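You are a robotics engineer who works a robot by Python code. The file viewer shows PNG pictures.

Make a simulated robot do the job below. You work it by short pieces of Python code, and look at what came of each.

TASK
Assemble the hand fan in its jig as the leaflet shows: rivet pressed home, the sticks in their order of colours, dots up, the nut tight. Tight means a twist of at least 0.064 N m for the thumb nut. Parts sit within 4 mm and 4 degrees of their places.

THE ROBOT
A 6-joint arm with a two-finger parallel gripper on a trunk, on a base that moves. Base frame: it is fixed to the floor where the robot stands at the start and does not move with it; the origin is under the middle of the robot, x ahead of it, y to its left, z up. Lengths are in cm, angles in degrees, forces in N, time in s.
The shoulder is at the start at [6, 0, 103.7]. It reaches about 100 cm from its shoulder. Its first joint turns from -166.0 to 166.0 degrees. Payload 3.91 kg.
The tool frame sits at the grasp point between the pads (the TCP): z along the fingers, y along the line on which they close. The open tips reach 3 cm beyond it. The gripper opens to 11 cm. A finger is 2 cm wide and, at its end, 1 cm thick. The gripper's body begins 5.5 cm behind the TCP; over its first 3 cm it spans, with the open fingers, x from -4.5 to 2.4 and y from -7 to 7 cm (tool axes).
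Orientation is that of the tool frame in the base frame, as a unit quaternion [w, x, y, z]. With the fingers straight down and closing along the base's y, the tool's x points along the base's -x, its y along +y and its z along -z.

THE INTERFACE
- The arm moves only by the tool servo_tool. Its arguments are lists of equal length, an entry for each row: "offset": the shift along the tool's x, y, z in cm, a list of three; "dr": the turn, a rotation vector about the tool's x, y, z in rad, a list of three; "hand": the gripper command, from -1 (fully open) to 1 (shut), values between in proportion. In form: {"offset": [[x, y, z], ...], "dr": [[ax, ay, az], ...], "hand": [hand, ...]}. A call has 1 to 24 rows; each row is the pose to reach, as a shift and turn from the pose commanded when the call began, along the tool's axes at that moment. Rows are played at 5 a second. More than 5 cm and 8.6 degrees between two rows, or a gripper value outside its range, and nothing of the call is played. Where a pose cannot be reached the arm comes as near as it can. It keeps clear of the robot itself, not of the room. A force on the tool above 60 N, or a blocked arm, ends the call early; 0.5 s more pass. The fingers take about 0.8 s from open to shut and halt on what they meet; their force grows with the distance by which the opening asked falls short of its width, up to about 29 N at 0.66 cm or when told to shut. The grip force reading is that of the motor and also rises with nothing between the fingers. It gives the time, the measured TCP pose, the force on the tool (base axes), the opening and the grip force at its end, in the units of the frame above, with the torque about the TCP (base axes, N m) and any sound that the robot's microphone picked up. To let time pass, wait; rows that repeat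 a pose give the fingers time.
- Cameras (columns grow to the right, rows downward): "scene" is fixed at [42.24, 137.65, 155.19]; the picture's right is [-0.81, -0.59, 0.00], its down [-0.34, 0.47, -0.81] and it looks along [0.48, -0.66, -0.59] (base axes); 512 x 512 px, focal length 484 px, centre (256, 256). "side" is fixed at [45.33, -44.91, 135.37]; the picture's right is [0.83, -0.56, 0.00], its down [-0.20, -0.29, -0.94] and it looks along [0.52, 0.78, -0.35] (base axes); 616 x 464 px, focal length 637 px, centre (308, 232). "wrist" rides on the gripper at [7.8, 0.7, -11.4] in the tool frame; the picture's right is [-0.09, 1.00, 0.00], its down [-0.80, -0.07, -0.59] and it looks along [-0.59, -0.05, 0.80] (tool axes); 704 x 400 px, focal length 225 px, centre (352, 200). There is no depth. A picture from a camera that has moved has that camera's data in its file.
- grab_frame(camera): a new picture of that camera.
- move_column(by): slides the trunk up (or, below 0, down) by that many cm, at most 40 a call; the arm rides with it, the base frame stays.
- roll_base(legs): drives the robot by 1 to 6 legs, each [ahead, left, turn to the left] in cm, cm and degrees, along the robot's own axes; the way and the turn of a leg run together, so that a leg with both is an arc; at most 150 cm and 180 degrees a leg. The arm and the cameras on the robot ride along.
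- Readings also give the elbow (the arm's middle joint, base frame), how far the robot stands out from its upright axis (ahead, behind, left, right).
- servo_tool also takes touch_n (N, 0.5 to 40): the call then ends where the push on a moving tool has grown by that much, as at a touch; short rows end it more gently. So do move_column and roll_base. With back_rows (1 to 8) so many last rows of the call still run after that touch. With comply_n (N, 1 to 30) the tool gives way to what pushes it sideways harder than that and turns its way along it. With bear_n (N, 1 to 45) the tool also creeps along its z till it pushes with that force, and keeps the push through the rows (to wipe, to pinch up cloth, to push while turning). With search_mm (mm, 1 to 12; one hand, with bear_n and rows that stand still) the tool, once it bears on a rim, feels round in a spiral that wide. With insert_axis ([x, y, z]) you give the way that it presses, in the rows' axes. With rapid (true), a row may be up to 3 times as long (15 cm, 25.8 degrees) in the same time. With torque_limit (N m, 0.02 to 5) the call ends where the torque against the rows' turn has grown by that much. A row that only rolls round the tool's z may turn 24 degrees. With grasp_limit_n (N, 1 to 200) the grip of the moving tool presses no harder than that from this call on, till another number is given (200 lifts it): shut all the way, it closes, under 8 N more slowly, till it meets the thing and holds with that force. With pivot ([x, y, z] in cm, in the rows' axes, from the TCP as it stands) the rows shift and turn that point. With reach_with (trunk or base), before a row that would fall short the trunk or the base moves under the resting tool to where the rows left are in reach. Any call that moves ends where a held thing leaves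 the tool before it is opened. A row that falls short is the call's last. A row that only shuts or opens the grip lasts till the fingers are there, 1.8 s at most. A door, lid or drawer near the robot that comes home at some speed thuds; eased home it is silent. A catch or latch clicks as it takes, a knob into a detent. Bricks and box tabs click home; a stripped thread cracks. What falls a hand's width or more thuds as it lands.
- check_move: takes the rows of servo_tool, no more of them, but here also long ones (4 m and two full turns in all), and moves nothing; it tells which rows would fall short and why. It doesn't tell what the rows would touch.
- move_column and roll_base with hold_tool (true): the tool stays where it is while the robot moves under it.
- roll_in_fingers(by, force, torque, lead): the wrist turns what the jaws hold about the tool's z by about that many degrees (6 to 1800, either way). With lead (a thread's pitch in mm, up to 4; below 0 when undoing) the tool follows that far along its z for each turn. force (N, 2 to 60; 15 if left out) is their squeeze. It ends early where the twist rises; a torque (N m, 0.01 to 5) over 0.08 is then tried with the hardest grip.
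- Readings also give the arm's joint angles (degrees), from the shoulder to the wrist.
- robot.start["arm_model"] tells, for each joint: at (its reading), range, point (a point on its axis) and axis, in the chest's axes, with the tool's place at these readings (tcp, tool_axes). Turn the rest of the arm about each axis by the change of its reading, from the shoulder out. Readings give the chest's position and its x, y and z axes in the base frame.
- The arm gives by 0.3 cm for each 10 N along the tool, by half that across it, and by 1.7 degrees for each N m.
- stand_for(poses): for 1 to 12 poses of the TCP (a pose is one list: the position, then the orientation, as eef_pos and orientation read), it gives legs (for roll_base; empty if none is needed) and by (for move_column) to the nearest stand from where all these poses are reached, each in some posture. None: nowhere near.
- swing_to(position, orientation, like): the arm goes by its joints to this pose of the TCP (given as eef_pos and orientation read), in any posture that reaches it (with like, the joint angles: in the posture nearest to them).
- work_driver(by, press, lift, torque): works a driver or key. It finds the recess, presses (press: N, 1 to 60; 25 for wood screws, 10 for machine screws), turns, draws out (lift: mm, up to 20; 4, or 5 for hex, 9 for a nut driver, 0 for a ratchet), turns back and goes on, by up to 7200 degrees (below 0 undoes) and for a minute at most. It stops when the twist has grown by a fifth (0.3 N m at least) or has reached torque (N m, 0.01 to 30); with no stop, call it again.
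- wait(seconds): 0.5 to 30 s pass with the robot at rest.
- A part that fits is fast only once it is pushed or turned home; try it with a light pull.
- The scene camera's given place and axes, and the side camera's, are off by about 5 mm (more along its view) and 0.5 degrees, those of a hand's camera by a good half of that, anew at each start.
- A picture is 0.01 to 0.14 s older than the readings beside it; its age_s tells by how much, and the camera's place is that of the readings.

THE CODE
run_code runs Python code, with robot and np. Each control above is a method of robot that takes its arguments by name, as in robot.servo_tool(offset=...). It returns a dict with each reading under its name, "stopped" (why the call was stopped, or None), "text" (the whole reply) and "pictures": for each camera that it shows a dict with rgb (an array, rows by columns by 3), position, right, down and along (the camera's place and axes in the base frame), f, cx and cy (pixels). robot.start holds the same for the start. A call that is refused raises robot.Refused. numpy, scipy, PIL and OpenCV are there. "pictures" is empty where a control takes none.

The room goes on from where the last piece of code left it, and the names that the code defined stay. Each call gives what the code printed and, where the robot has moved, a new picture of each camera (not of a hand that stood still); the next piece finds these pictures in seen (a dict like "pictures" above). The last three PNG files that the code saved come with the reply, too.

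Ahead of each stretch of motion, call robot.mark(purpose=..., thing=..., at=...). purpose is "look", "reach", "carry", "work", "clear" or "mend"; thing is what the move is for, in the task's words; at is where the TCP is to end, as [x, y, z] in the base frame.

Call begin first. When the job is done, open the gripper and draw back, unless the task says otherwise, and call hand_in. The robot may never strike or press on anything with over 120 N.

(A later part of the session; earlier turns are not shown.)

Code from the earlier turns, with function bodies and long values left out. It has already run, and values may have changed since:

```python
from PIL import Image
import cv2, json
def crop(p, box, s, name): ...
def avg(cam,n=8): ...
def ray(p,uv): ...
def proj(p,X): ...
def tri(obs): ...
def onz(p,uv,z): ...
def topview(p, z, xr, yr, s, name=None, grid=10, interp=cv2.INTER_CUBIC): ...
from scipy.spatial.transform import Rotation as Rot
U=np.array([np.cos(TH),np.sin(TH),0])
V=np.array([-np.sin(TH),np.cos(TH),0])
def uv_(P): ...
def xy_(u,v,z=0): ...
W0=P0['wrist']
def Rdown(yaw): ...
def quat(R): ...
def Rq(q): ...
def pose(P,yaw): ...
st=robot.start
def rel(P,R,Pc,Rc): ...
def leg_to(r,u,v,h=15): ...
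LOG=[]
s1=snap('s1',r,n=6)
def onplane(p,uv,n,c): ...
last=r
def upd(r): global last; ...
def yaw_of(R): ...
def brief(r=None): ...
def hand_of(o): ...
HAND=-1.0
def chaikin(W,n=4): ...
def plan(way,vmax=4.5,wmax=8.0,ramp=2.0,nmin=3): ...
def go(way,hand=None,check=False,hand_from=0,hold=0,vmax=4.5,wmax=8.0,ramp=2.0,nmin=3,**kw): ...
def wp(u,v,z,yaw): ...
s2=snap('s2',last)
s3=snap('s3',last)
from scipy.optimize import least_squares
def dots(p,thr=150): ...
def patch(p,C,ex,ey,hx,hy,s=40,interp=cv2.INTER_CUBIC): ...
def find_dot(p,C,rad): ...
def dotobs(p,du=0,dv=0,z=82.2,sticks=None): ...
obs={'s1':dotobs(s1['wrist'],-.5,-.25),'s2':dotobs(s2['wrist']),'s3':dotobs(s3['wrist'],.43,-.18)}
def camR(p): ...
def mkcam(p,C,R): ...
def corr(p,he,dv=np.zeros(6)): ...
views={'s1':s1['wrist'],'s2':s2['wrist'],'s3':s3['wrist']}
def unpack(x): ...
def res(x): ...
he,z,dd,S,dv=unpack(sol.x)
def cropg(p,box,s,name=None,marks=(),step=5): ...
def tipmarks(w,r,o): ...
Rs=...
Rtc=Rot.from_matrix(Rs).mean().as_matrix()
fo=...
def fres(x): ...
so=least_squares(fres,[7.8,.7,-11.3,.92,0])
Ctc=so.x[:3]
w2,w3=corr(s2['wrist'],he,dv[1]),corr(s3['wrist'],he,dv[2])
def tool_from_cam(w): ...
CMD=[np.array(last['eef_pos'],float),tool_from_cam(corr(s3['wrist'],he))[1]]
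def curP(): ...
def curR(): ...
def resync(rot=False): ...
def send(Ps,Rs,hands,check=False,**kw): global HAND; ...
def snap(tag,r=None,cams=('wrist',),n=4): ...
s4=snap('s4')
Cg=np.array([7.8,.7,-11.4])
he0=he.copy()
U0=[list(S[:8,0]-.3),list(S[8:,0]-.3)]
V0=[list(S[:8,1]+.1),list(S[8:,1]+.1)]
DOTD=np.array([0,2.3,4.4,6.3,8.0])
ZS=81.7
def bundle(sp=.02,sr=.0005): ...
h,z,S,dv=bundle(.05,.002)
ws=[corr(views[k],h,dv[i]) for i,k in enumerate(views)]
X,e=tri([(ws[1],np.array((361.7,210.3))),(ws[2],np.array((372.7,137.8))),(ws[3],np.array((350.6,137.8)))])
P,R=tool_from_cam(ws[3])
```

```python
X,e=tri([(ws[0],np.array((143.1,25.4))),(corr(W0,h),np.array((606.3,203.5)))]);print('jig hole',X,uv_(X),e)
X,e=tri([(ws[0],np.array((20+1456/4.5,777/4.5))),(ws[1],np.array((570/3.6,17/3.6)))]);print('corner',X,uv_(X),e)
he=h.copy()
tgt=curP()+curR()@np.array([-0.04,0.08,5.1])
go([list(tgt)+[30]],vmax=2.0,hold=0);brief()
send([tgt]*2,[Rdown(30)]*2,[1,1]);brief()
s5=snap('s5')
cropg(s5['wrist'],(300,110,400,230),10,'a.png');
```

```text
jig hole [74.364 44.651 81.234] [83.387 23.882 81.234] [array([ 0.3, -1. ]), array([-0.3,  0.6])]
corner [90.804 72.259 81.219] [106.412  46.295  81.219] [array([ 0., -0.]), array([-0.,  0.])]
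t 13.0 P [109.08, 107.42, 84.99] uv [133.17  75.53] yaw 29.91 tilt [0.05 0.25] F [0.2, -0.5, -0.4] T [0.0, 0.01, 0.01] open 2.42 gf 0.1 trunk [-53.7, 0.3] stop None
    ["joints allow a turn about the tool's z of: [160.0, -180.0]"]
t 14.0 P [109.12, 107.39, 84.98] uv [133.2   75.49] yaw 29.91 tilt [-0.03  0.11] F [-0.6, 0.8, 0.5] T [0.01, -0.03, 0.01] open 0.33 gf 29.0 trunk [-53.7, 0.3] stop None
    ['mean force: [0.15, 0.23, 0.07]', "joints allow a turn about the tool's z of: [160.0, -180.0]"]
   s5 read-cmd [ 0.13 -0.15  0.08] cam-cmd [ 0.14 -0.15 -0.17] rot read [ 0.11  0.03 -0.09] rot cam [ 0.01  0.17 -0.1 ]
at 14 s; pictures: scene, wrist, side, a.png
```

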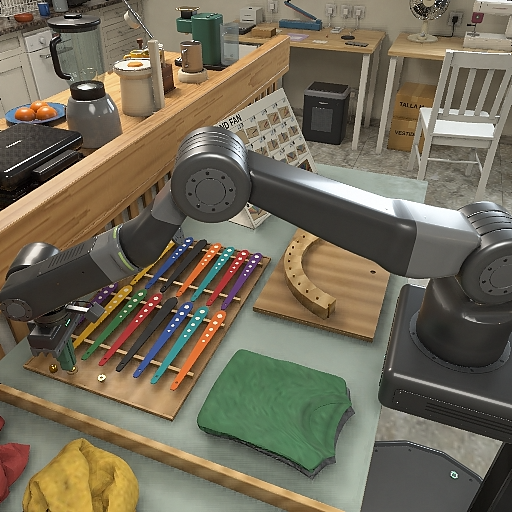

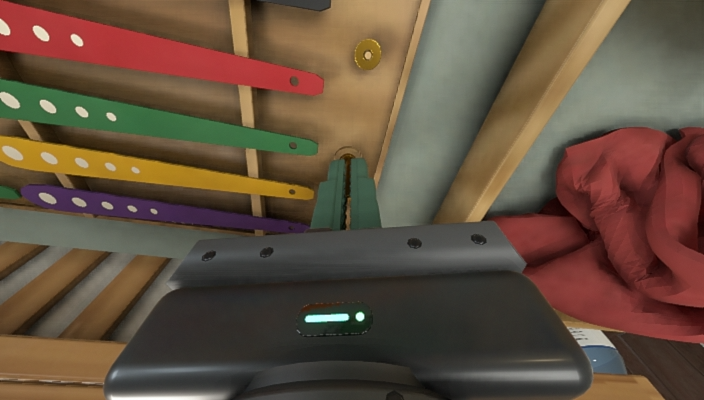

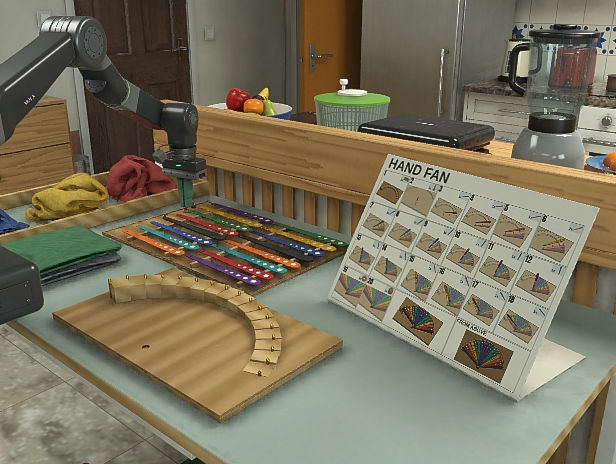

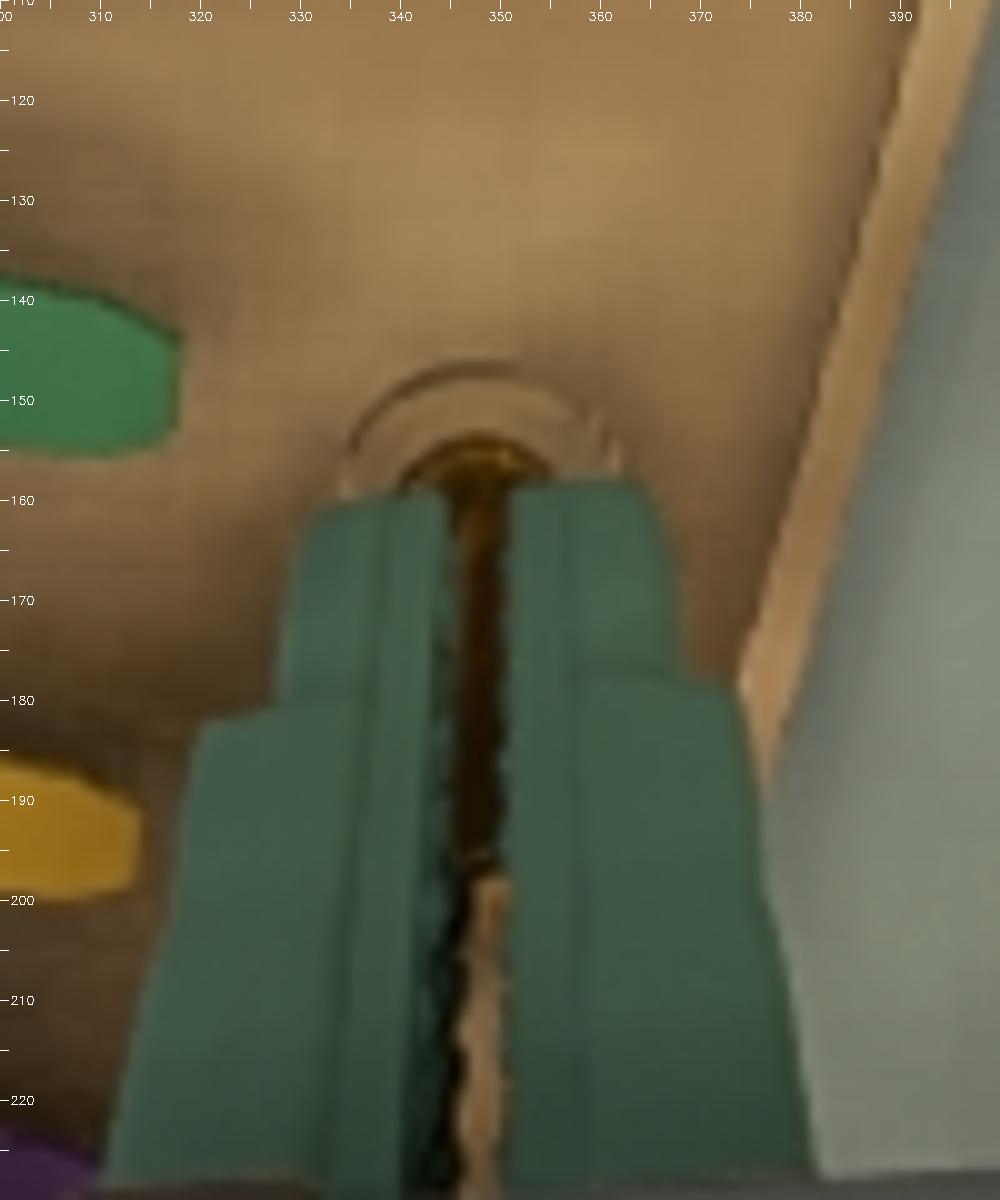

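```python
HOLE=np.array([74.36,44.65,81.23])
robot.mark(purpose='carry',thing='rivet',at=[74.36,44.65,85.8])
p=curP()
way=[[p[0],p[1],89,30],[p[0]-1,p[1]-2,95,28],[HOLE[0]+1,HOLE[1]+2,95,-28],[HOLE[0],HOLE[1],90,-30],[HOLE[0],HOLE[1],87.5,-30]]
print(len(plan(way)),go(way,check=True))
go(way);brief();print(last['joint angles'])
s6=snap('s6')
cropg(s6['wrist'],(300,110,400,210),11,'a.png');
```

```text
21 every row is in reach
t 19.2 P [74.54, 44.34, 87.38] uv [83.48 23.54] yaw -30.02 tilt [-0.05  0.25] F [0.9, 0.0, 0.3] T [-0.01, -0.01, -0.03] open 0.33 gf 28.8 trunk [-53.7, 0.3] stop None
    ["joints allow a turn about the tool's z of: [170.0, -170.0]"]
[47.8, 49.4, 0.0, 114.9, 0.5, 15.9, -2.9]
   s6 read-cmd [ 0.18 -0.31 -0.12] cam-cmd [ 0.13 -0.11 -0.24] rot read [ 0.25  0.05 -0.02] rot cam [0.22 0.15 0.05]
at 19 s; pictures: scene, wrist, side, a.png
```

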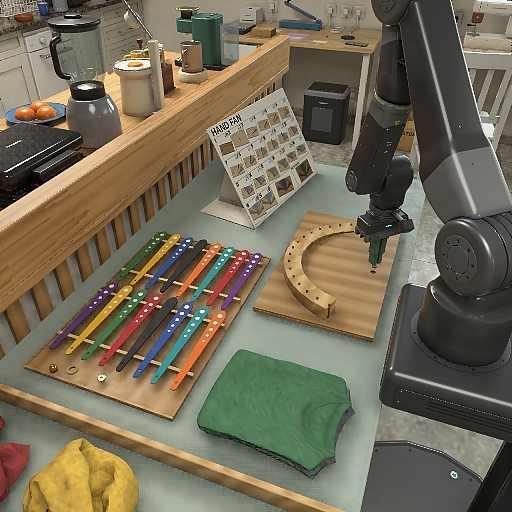

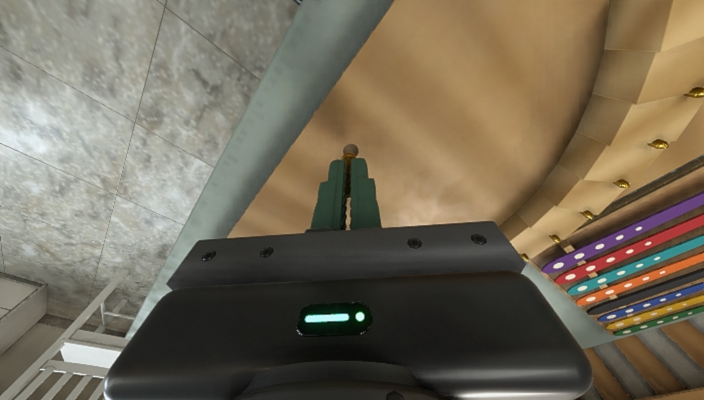

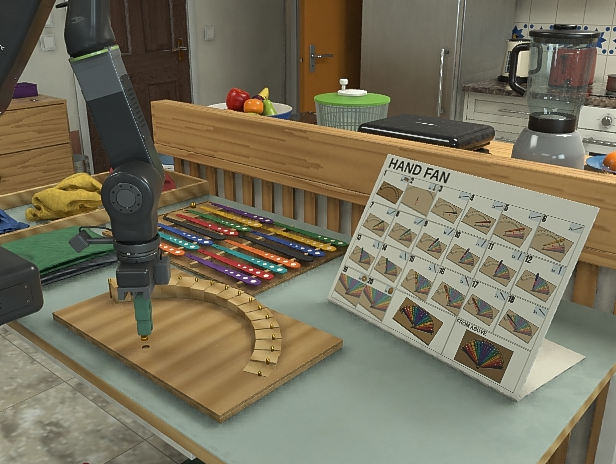

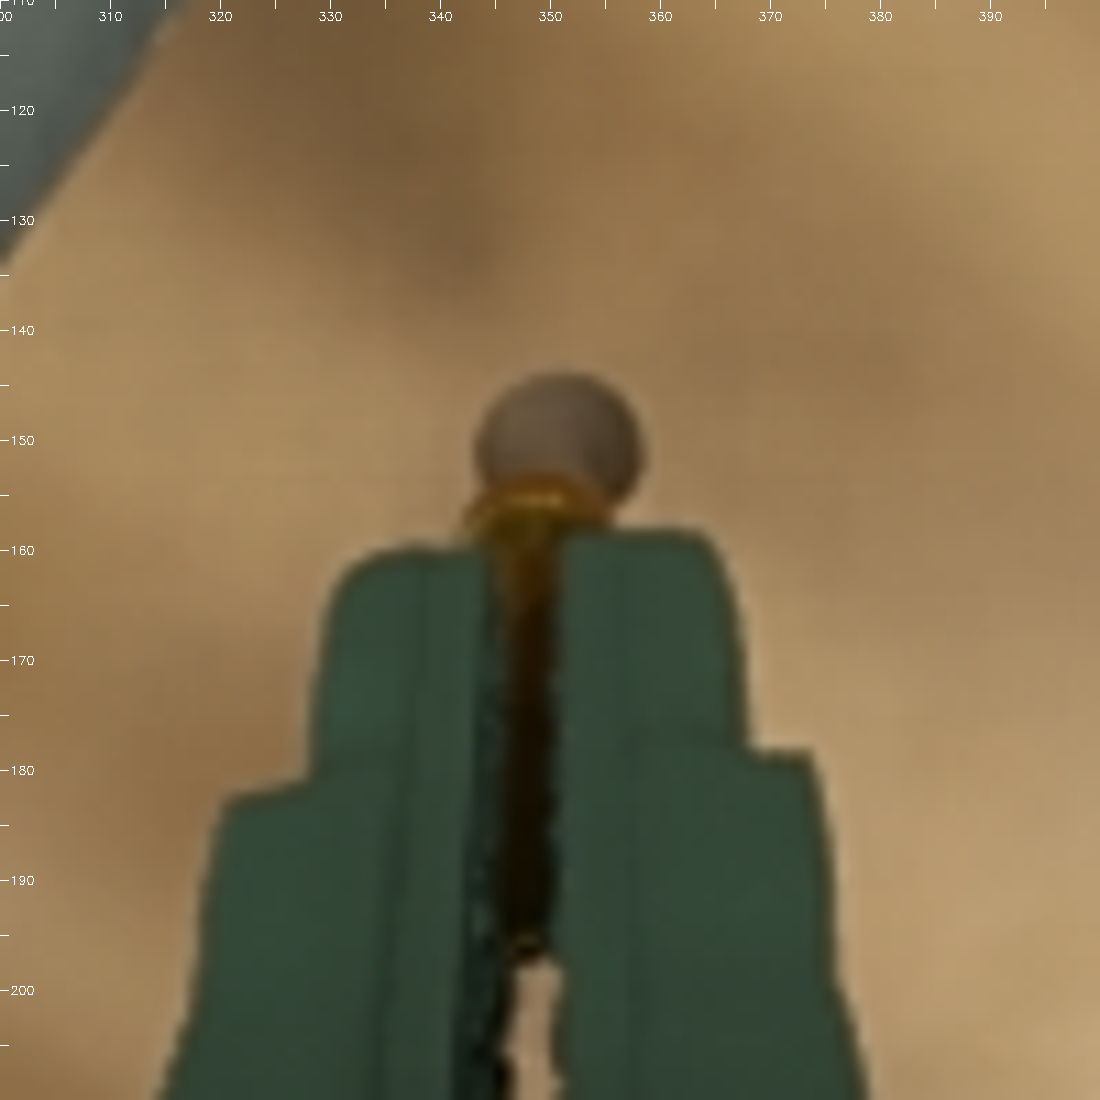

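```python
U0=[list(S[:8,0]),list(S[8:,0])];V0=[list(S[:8,1]),list(S[8:,1])];ZS=z=81.62
for k,s in (('s5',s5),('s6',s6)):
    views[k]=s['wrist'];obs[k]=dotobs(corr(views[k],he),z=ZS);print(k,len(obs[k]))
h,z,S,dv=bundle(.05,.002)
ws={k:corr(views[k],h,dv[i]) for i,k in enumerate(views)}
X,e=tri([(ws['s1'],np.array((143.1,25.4))),(ws['s6'],np.array((350.8,151.0)))]);print('jig hole',X,uv_(X),e)
P,R=tool_from_cam(ws['s6']);print('tool',P,'hole in tool',R.T@(X-P))
for zz in (81.15,81.25):
    print(zz,R.T@(onz(ws['s6'],(350.8,151.0),zz)-P))
TC=mkcam(W0,Ctc,Rtc)   # camera in the tool frame
a=np.linspace(0,2*np.pi,17)
mk=[proj(TC,[0+.6*np.cos(t),.6*np.sin(t),zz]) for t in a for zz in (4.7,)]+[proj(TC,[0,0,-.26])]+[proj(ws['s6'],X+[.64*np.cos(t),.64*np.sin(t),0]) for t in a]
cropg(s6['wrist'],(325,135,375,205),16,'a.png',marks=mk);
sd=avg('side',6)[0];sc=avg('scene',6)[0]
a_=cropg(sd,(125,315,165,360),20);b_=cropg(sc,(353,240,393,285),20);Image.fromarray(np.hstack([a_,b_])).save('b.png')
```

```text
s5 14
s6 33
he [ 0.242 -0.139 -0.216] [-0.2   -0.201  0.149] z 81.5785567333571 [0.    2.3   4.4   6.3   7.999] med px 0.027292991106668704
s1 [-0.043 -0.073 -0.025] [-0.025 -0.08  -0.032]
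s2 [ 0.042  0.035 -0.028] [-0.011 -0.057 -0.032]
s3 [-0.033  0.031 -0.061] [ 0.    -0.005  0.092]
s4 [ 0.02  -0.001  0.01 ] [-0.054  0.088 -0.026]
s5 [-0.001  0.024  0.119] [ 0.045 -0.002  0.076]
s6 [ 0.011 -0.048  0.038] [ 0.041 -0.009 -0.113]
jig hole [74.427 44.696 81.293] [83.459 23.91  81.293] [array([-0.,  0.]), array([-0. , -0.1])]
tool [74.548 44.453 87.301] hole in tool [0.198 0.128 6.009]
81.15 [0.129 0.121 6.152]
81.25 [0.174 0.126 6.052]
at 19 s; pictures: a.png, b.png
```

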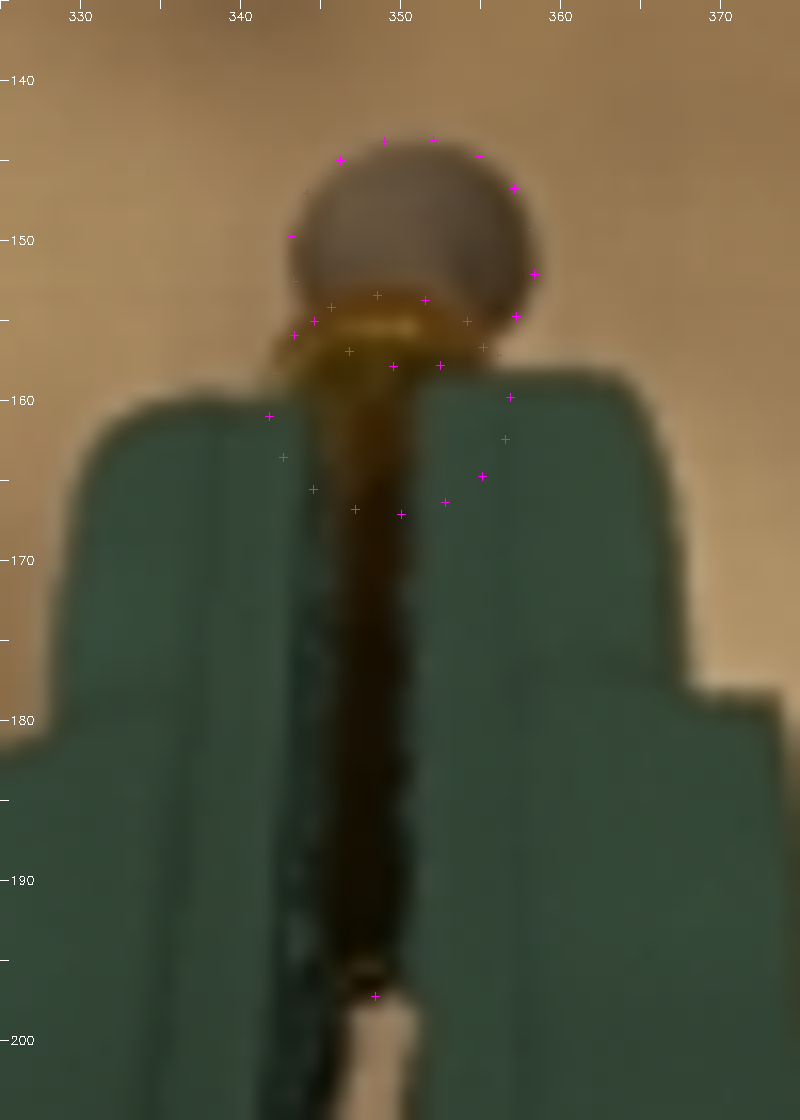

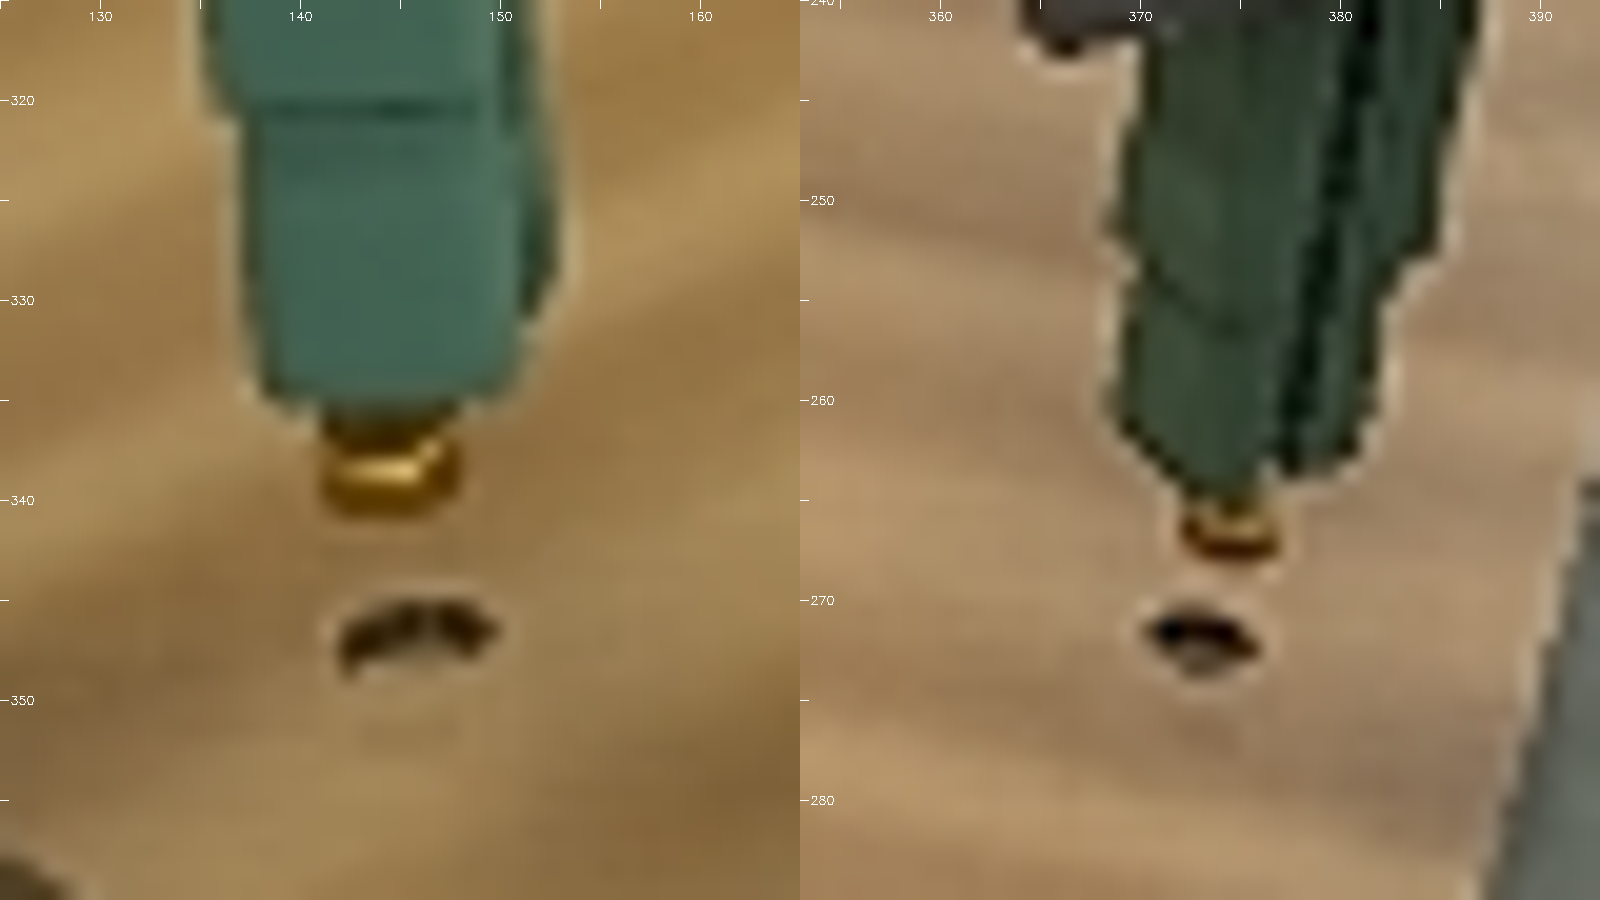

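```python
tgt=curP()+curR()@np.array([0.04,0.15,1.15])
go([list(tgt)+[-30]],vmax=1.0,nmin=2,ramp=.8);brief()
s7=snap('s7',cams=('wrist','side','scene'),n=6)
a_=cropg(s7['side'],(130,325,160,355),20);b_=cropg(s7['scene'],(358,252,388,282),20);c_=cropg(s7['wrist'],(334,140,364,170),20);Image.fromarray(np.hstack([a_,b_,c_])).save('b.png')
```

```text
t 19.9 P [74.51, 44.61, 86.17] uv [83.52 23.81] yaw -30.02 tilt [-0.05  0.25] F [-0.2, -0.4, 0.0] T [0.03, -0.02, 0.01] open 0.33 gf 28.1 trunk [-53.7, 0.3] stop None
    ["joints allow a turn about the tool's z of: [170.0, -170.0]"]
   s7 read-cmd [ 0.11 -0.19 -0.18] cam-cmd [ 0.06 -0.13 -0.3 ] rot read [ 0.25  0.05 -0.02] rot cam [0.19 0.12 0.04]
at 20 s; pictures: scene, wrist, side, b.png
```

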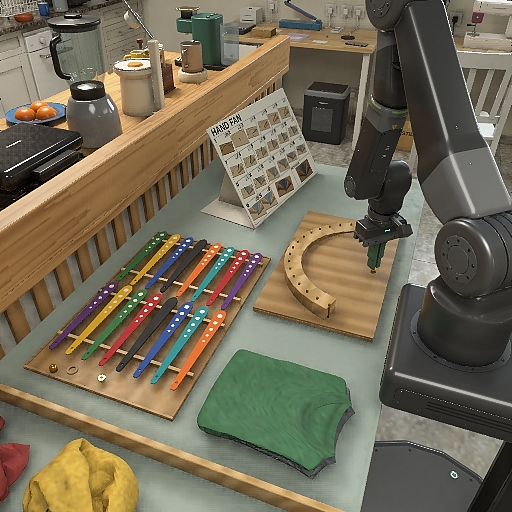

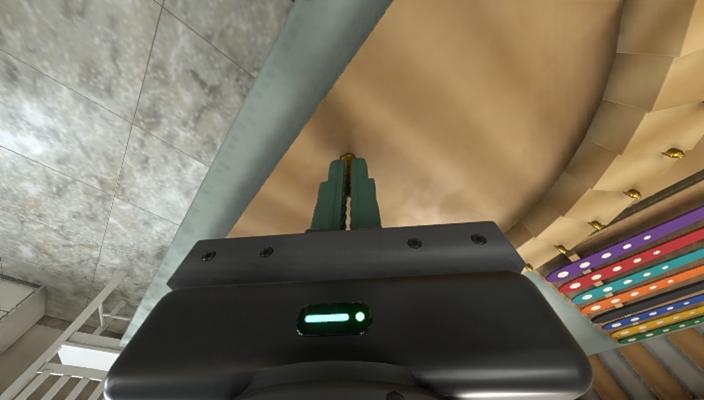

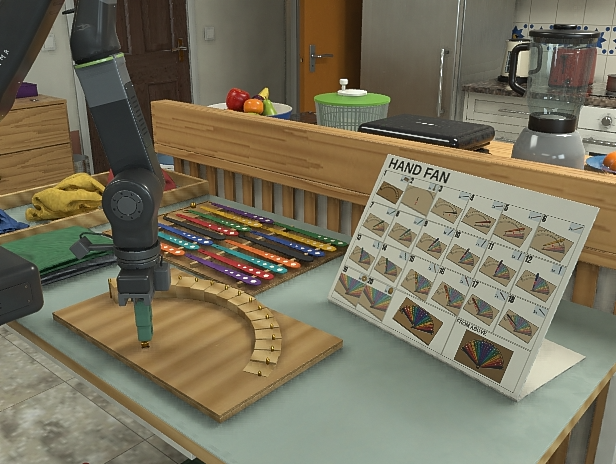

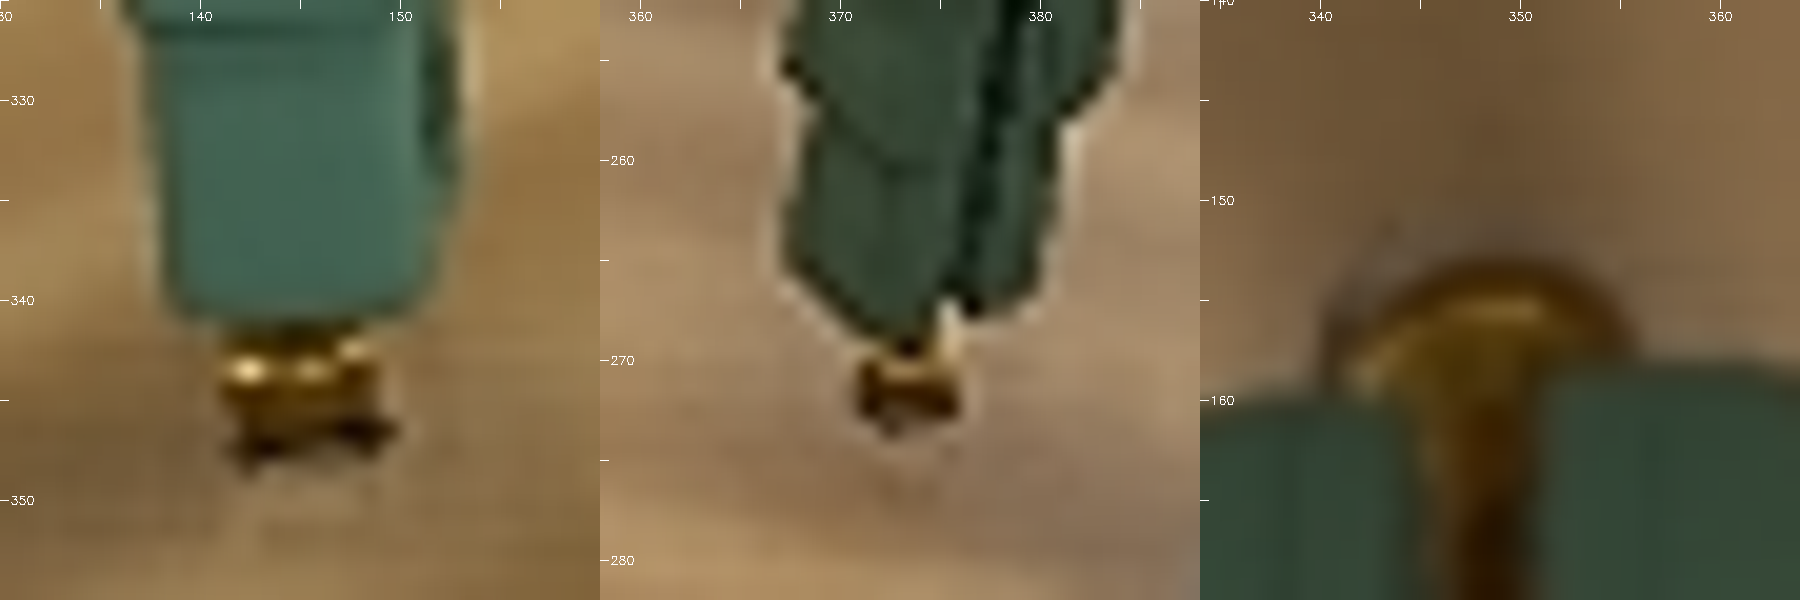

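```python
robot.mark(purpose='work',thing='rivet',at=[74.4,44.75,85.4])
p0=curP();R=curR()
Ps=[p0+R@np.array([-0.04,-0.06,d]) for d in (0.1,0.25,0.4,0.55,0.7,0.85,1.0)]
send(Ps,[R]*len(Ps),[1]*len(Ps),touch_n=6);brief();print(p0,Ps[-1])
s8=snap('s8',cams=('wrist','side','scene'),n=6)
a_=cropg(s8['side'],(130,325,160,355),20);b_=cropg(s8['scene'],(358,252,388,282),20);c_=cropg(s8['wrist'],(334,140,364,170),20);Image.fromarray(np.hstack([a_,b_,c_])).save('b.png')
```

```text
[resynced]
t 21.5 P [74.57, 44.63, 85.8] uv [83.58 23.81] yaw -30.02 tilt [-0.05  0.25] F [-0.3, -1.2, 0.5] T [-0.03, -0.02, -0.01] open 0.33 gf 29.0 trunk [-53.7, 0.3] stop stopped in row 5: the force on the tool changed by as much as was asked; the commanded pose now lies on the row's line, as far along as the tool got
    ["joints allow a turn about the tool's z of: [170.0, -170.0]", "stopped in row 5: the force on the tool changed by as much as was asked; the commanded pose now lies on the row's line, as far along as the tool got"]
[74.4  44.8  86.35] [74.405 44.728 85.35 ]
   s8 read-cmd [0. 0. 0.] cam-cmd [ 0.03 -0.08  0.09] rot read [ 0.25  0.05 -0.02] rot cam [0.24 0.16 0.05]
at 21 s; pictures: scene, wrist, side, b.png
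```

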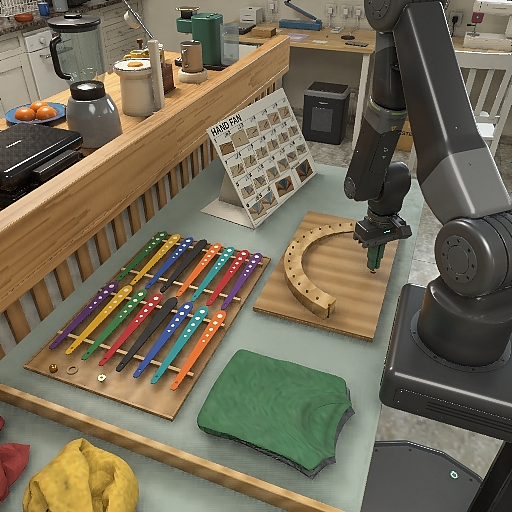

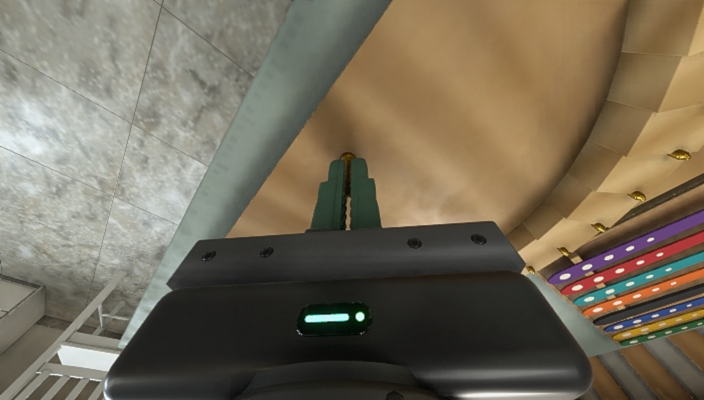

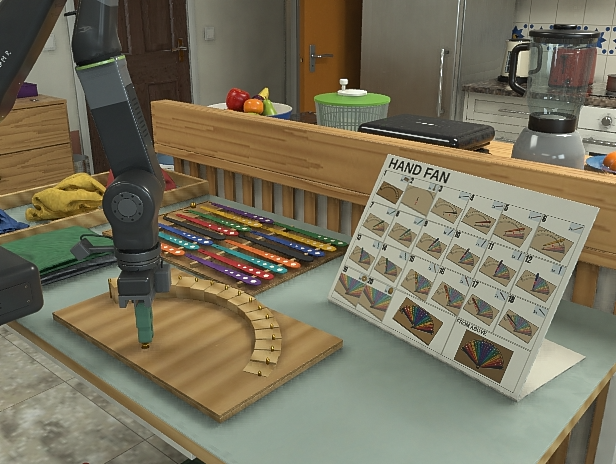

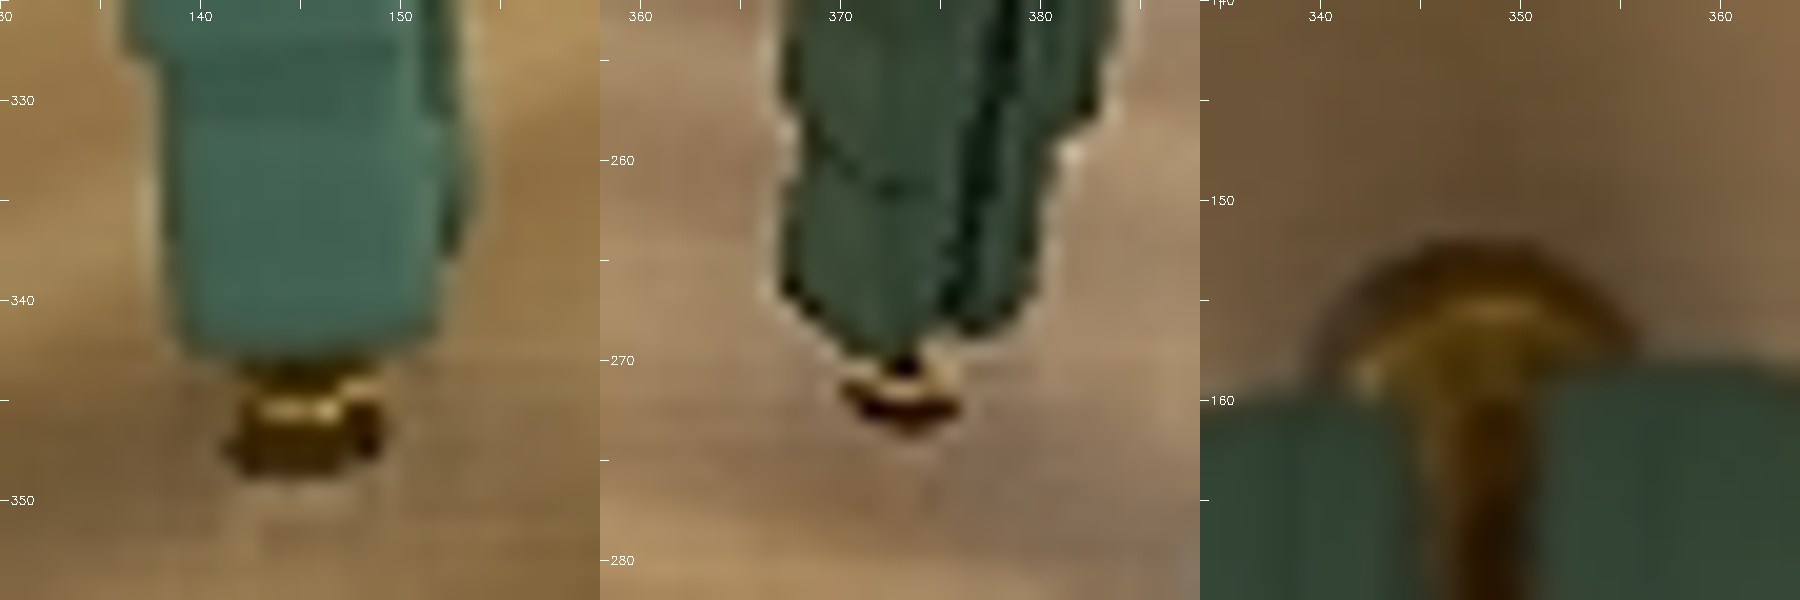

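```python
n=6
r=robot.servo_tool(offset=[[0,0,0]]*n,dr=[[0,0,0]]*n,hand=[1]*n,bear_n=20,search_mm=2);upd(r);resync();brief()
s9=snap('s9',cams=('wrist','side','scene'),n=6)
a_=cropg(s9['side'],(130,325,160,355),20);b_=cropg(s9['scene'],(358,252,388,282),20);c_=cropg(s9['wrist'],(334,140,364,170),20);Image.fromarray(np.hstack([a_,b_,c_])).save('b.png')
cropg(s9['wrist'],(325,135,375,215),12,'a.png');
```

```text
t 25.1 P [74.5, 44.43, 84.7] uv [83.46 23.63] yaw -30.02 tilt [-0.74  0.32] F [-1.3, 1.6, 2.5] T [0.03, -0.05, 0.0] open 0.33 gf 29.1 trunk [-53.7, 0.3] stop stopped in row 6: it sank and bears again, or is held from two sides; the commanded pose is now the measured one
    ['mean force: [0.26, -0.92, 10.4]', "joints allow a turn about the tool's z of: [170.0, -170.0]", 'the tool went since the first touch: [0.03, -0.03, -0.84]', 'heard: snap', 'stopped in row 6: it sank and bears again, or is held from two sides; the commanded pose is now the measured one']
   s9 read-cmd [0. 0. 0.] cam-cmd [0.06 0.17 0.01] rot read [ 0.32  0.75 -0.02] rot cam [0.25 0.74 0.01]
at 25 s; pictures: scene, wrist, side, b.png, a.png
```

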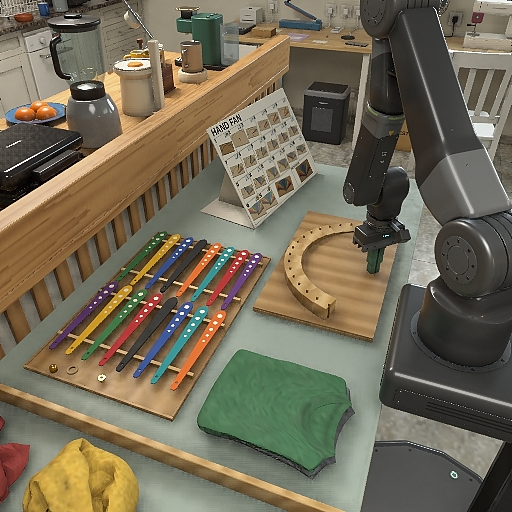

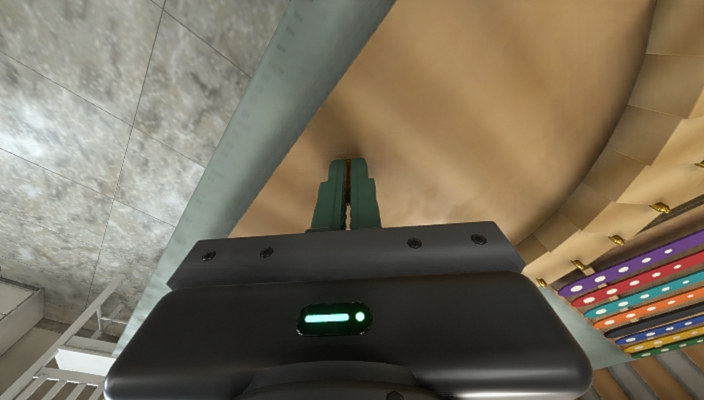

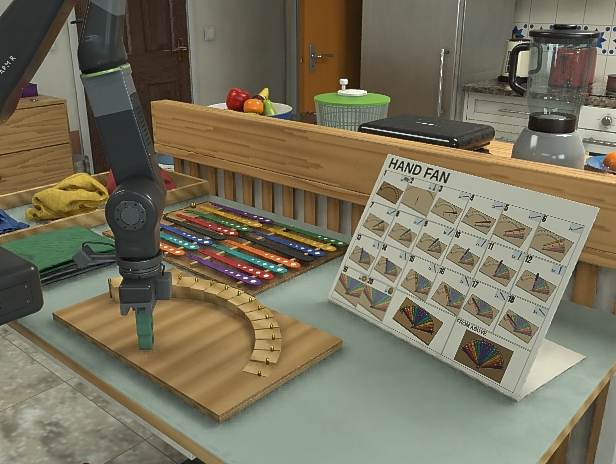

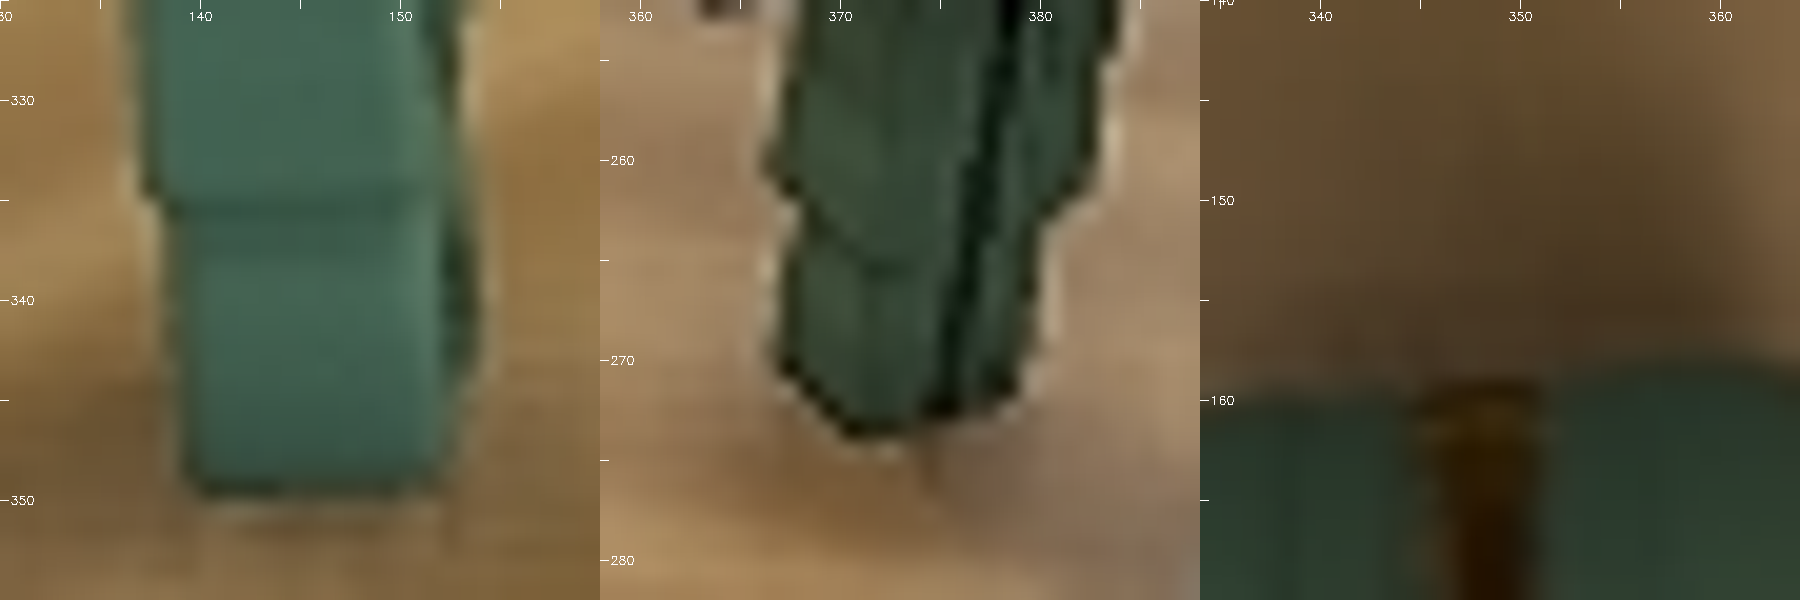

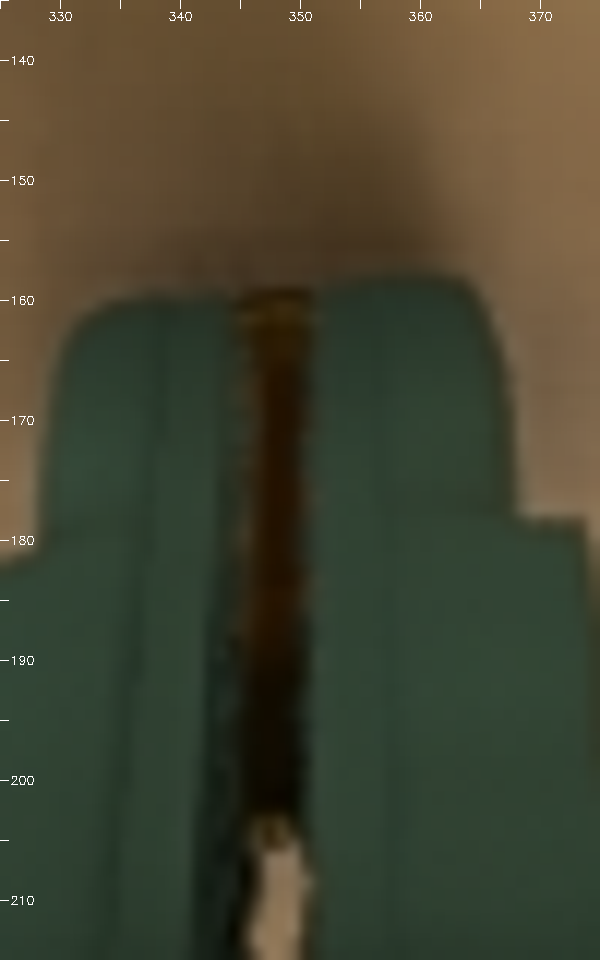

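```python
resync(rot=True)
p0=curP();R=curR()
send([p0+[0,0,.18]]*3,[R]*3,[1]*3);brief()
s10=snap('s10')
cropg(s10['wrist'],(325,135,375,215),12,'a.png');
```

```text
t 25.8 P [74.5, 44.43, 84.7] uv [83.46 23.63] yaw -29.91 tilt [-0.78  0.21] F [-2.5, -2.0, -5.2] T [-0.02, 0.0, 0.02] open 0.33 gf 28.4 trunk [-53.7, 0.3] stop None
    ['mean force: [-2.84, -2.29, -4.78]', "joints allow a turn about the tool's z of: [170.0, -170.0]"]
   s10 read-cmd [ 0.    0.   -0.18] cam-cmd [ 0.07  0.17 -0.17] rot read [-0.11  0.03  0.11] rot cam [-0.16 -0.    0.06]
at 26 s; pictures: scene, wrist, side, a.png
```

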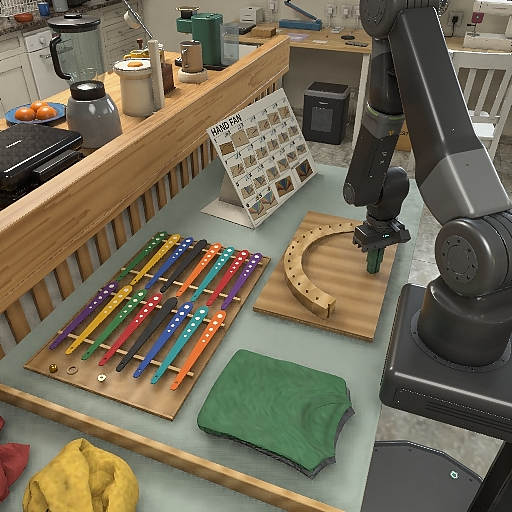

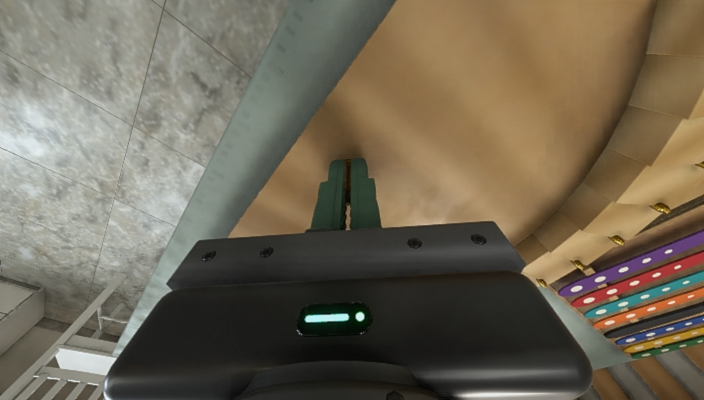

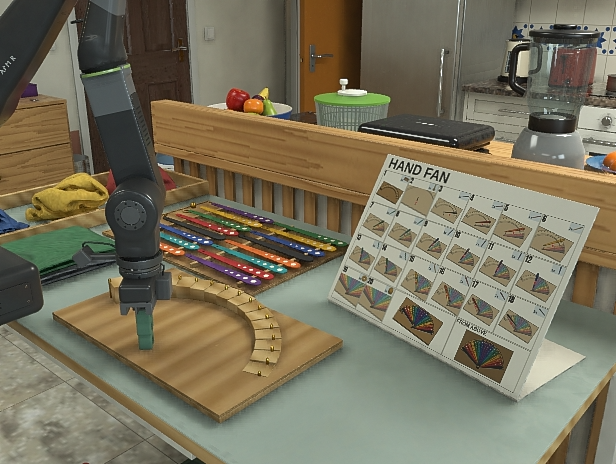

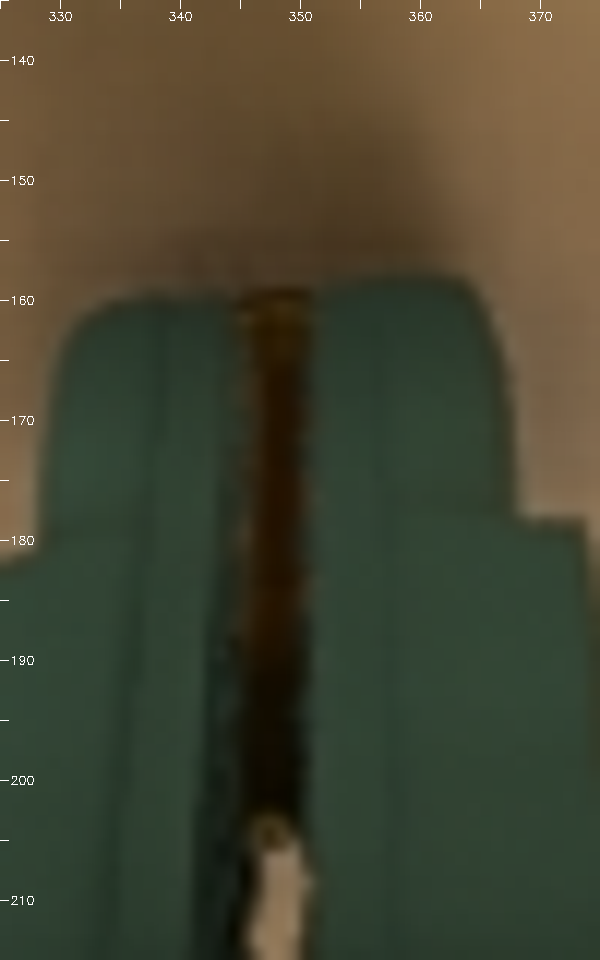

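```python
he=h.copy();ZS=z
def rect(p,C,hx,hy,s=40,ex=V,ey=U):
    return np.clip(patch(p,C,ex,ey,hx,hy,s)[0],0,255).astype(np.uint8)
ims=[]
for k,uu,vv in (('s2',S[8,0],S[8,1]+9),('s4',S[12,0],S[12,1]+9),('s3',124.1,S[12,1]+9),('s2',128.1,37.5),('s3',128.1,37.5)):
    im=rect(ws[k],xy_(uu,vv,ZS),13,2,60)
    for t in range(-13,14): cv2.line(im,(780+t*60,0),(780+t*60,10),(255,255,255),1);cv2.putText(im,str(t),(775+t*60,24),0,.4,(255,255,255),1)
    cv2.line(im,(0,120),(40,120),(255,255,255),1);cv2.line(im,(1520,120),(1560,120),(255,255,255),1)
    ims.append(im)
Image.fromarray(np.vstack(ims)).save('a.png');print(S)
```

```text
[[112.315  28.585   0.003]
 [115.914  28.6     0.003]
 [119.912  28.584   0.003]
 [123.8    28.336   0.004]
 [128.     28.5     0.   ]
 [131.923  28.529   0.003]
 [135.91   28.52    0.004]
 [139.927  28.494   0.003]
 [111.997  52.02    0.003]
 [116.203  52.114   0.003]
 [120.082  52.003   0.006]
 [124.1    52.      0.   ]
 [127.998  51.96    0.004]
 [132.053  51.939   0.004]
 [135.997  51.928   0.004]
 [140.006  51.909   0.004]]
at 26 s; pictures: a.png
```

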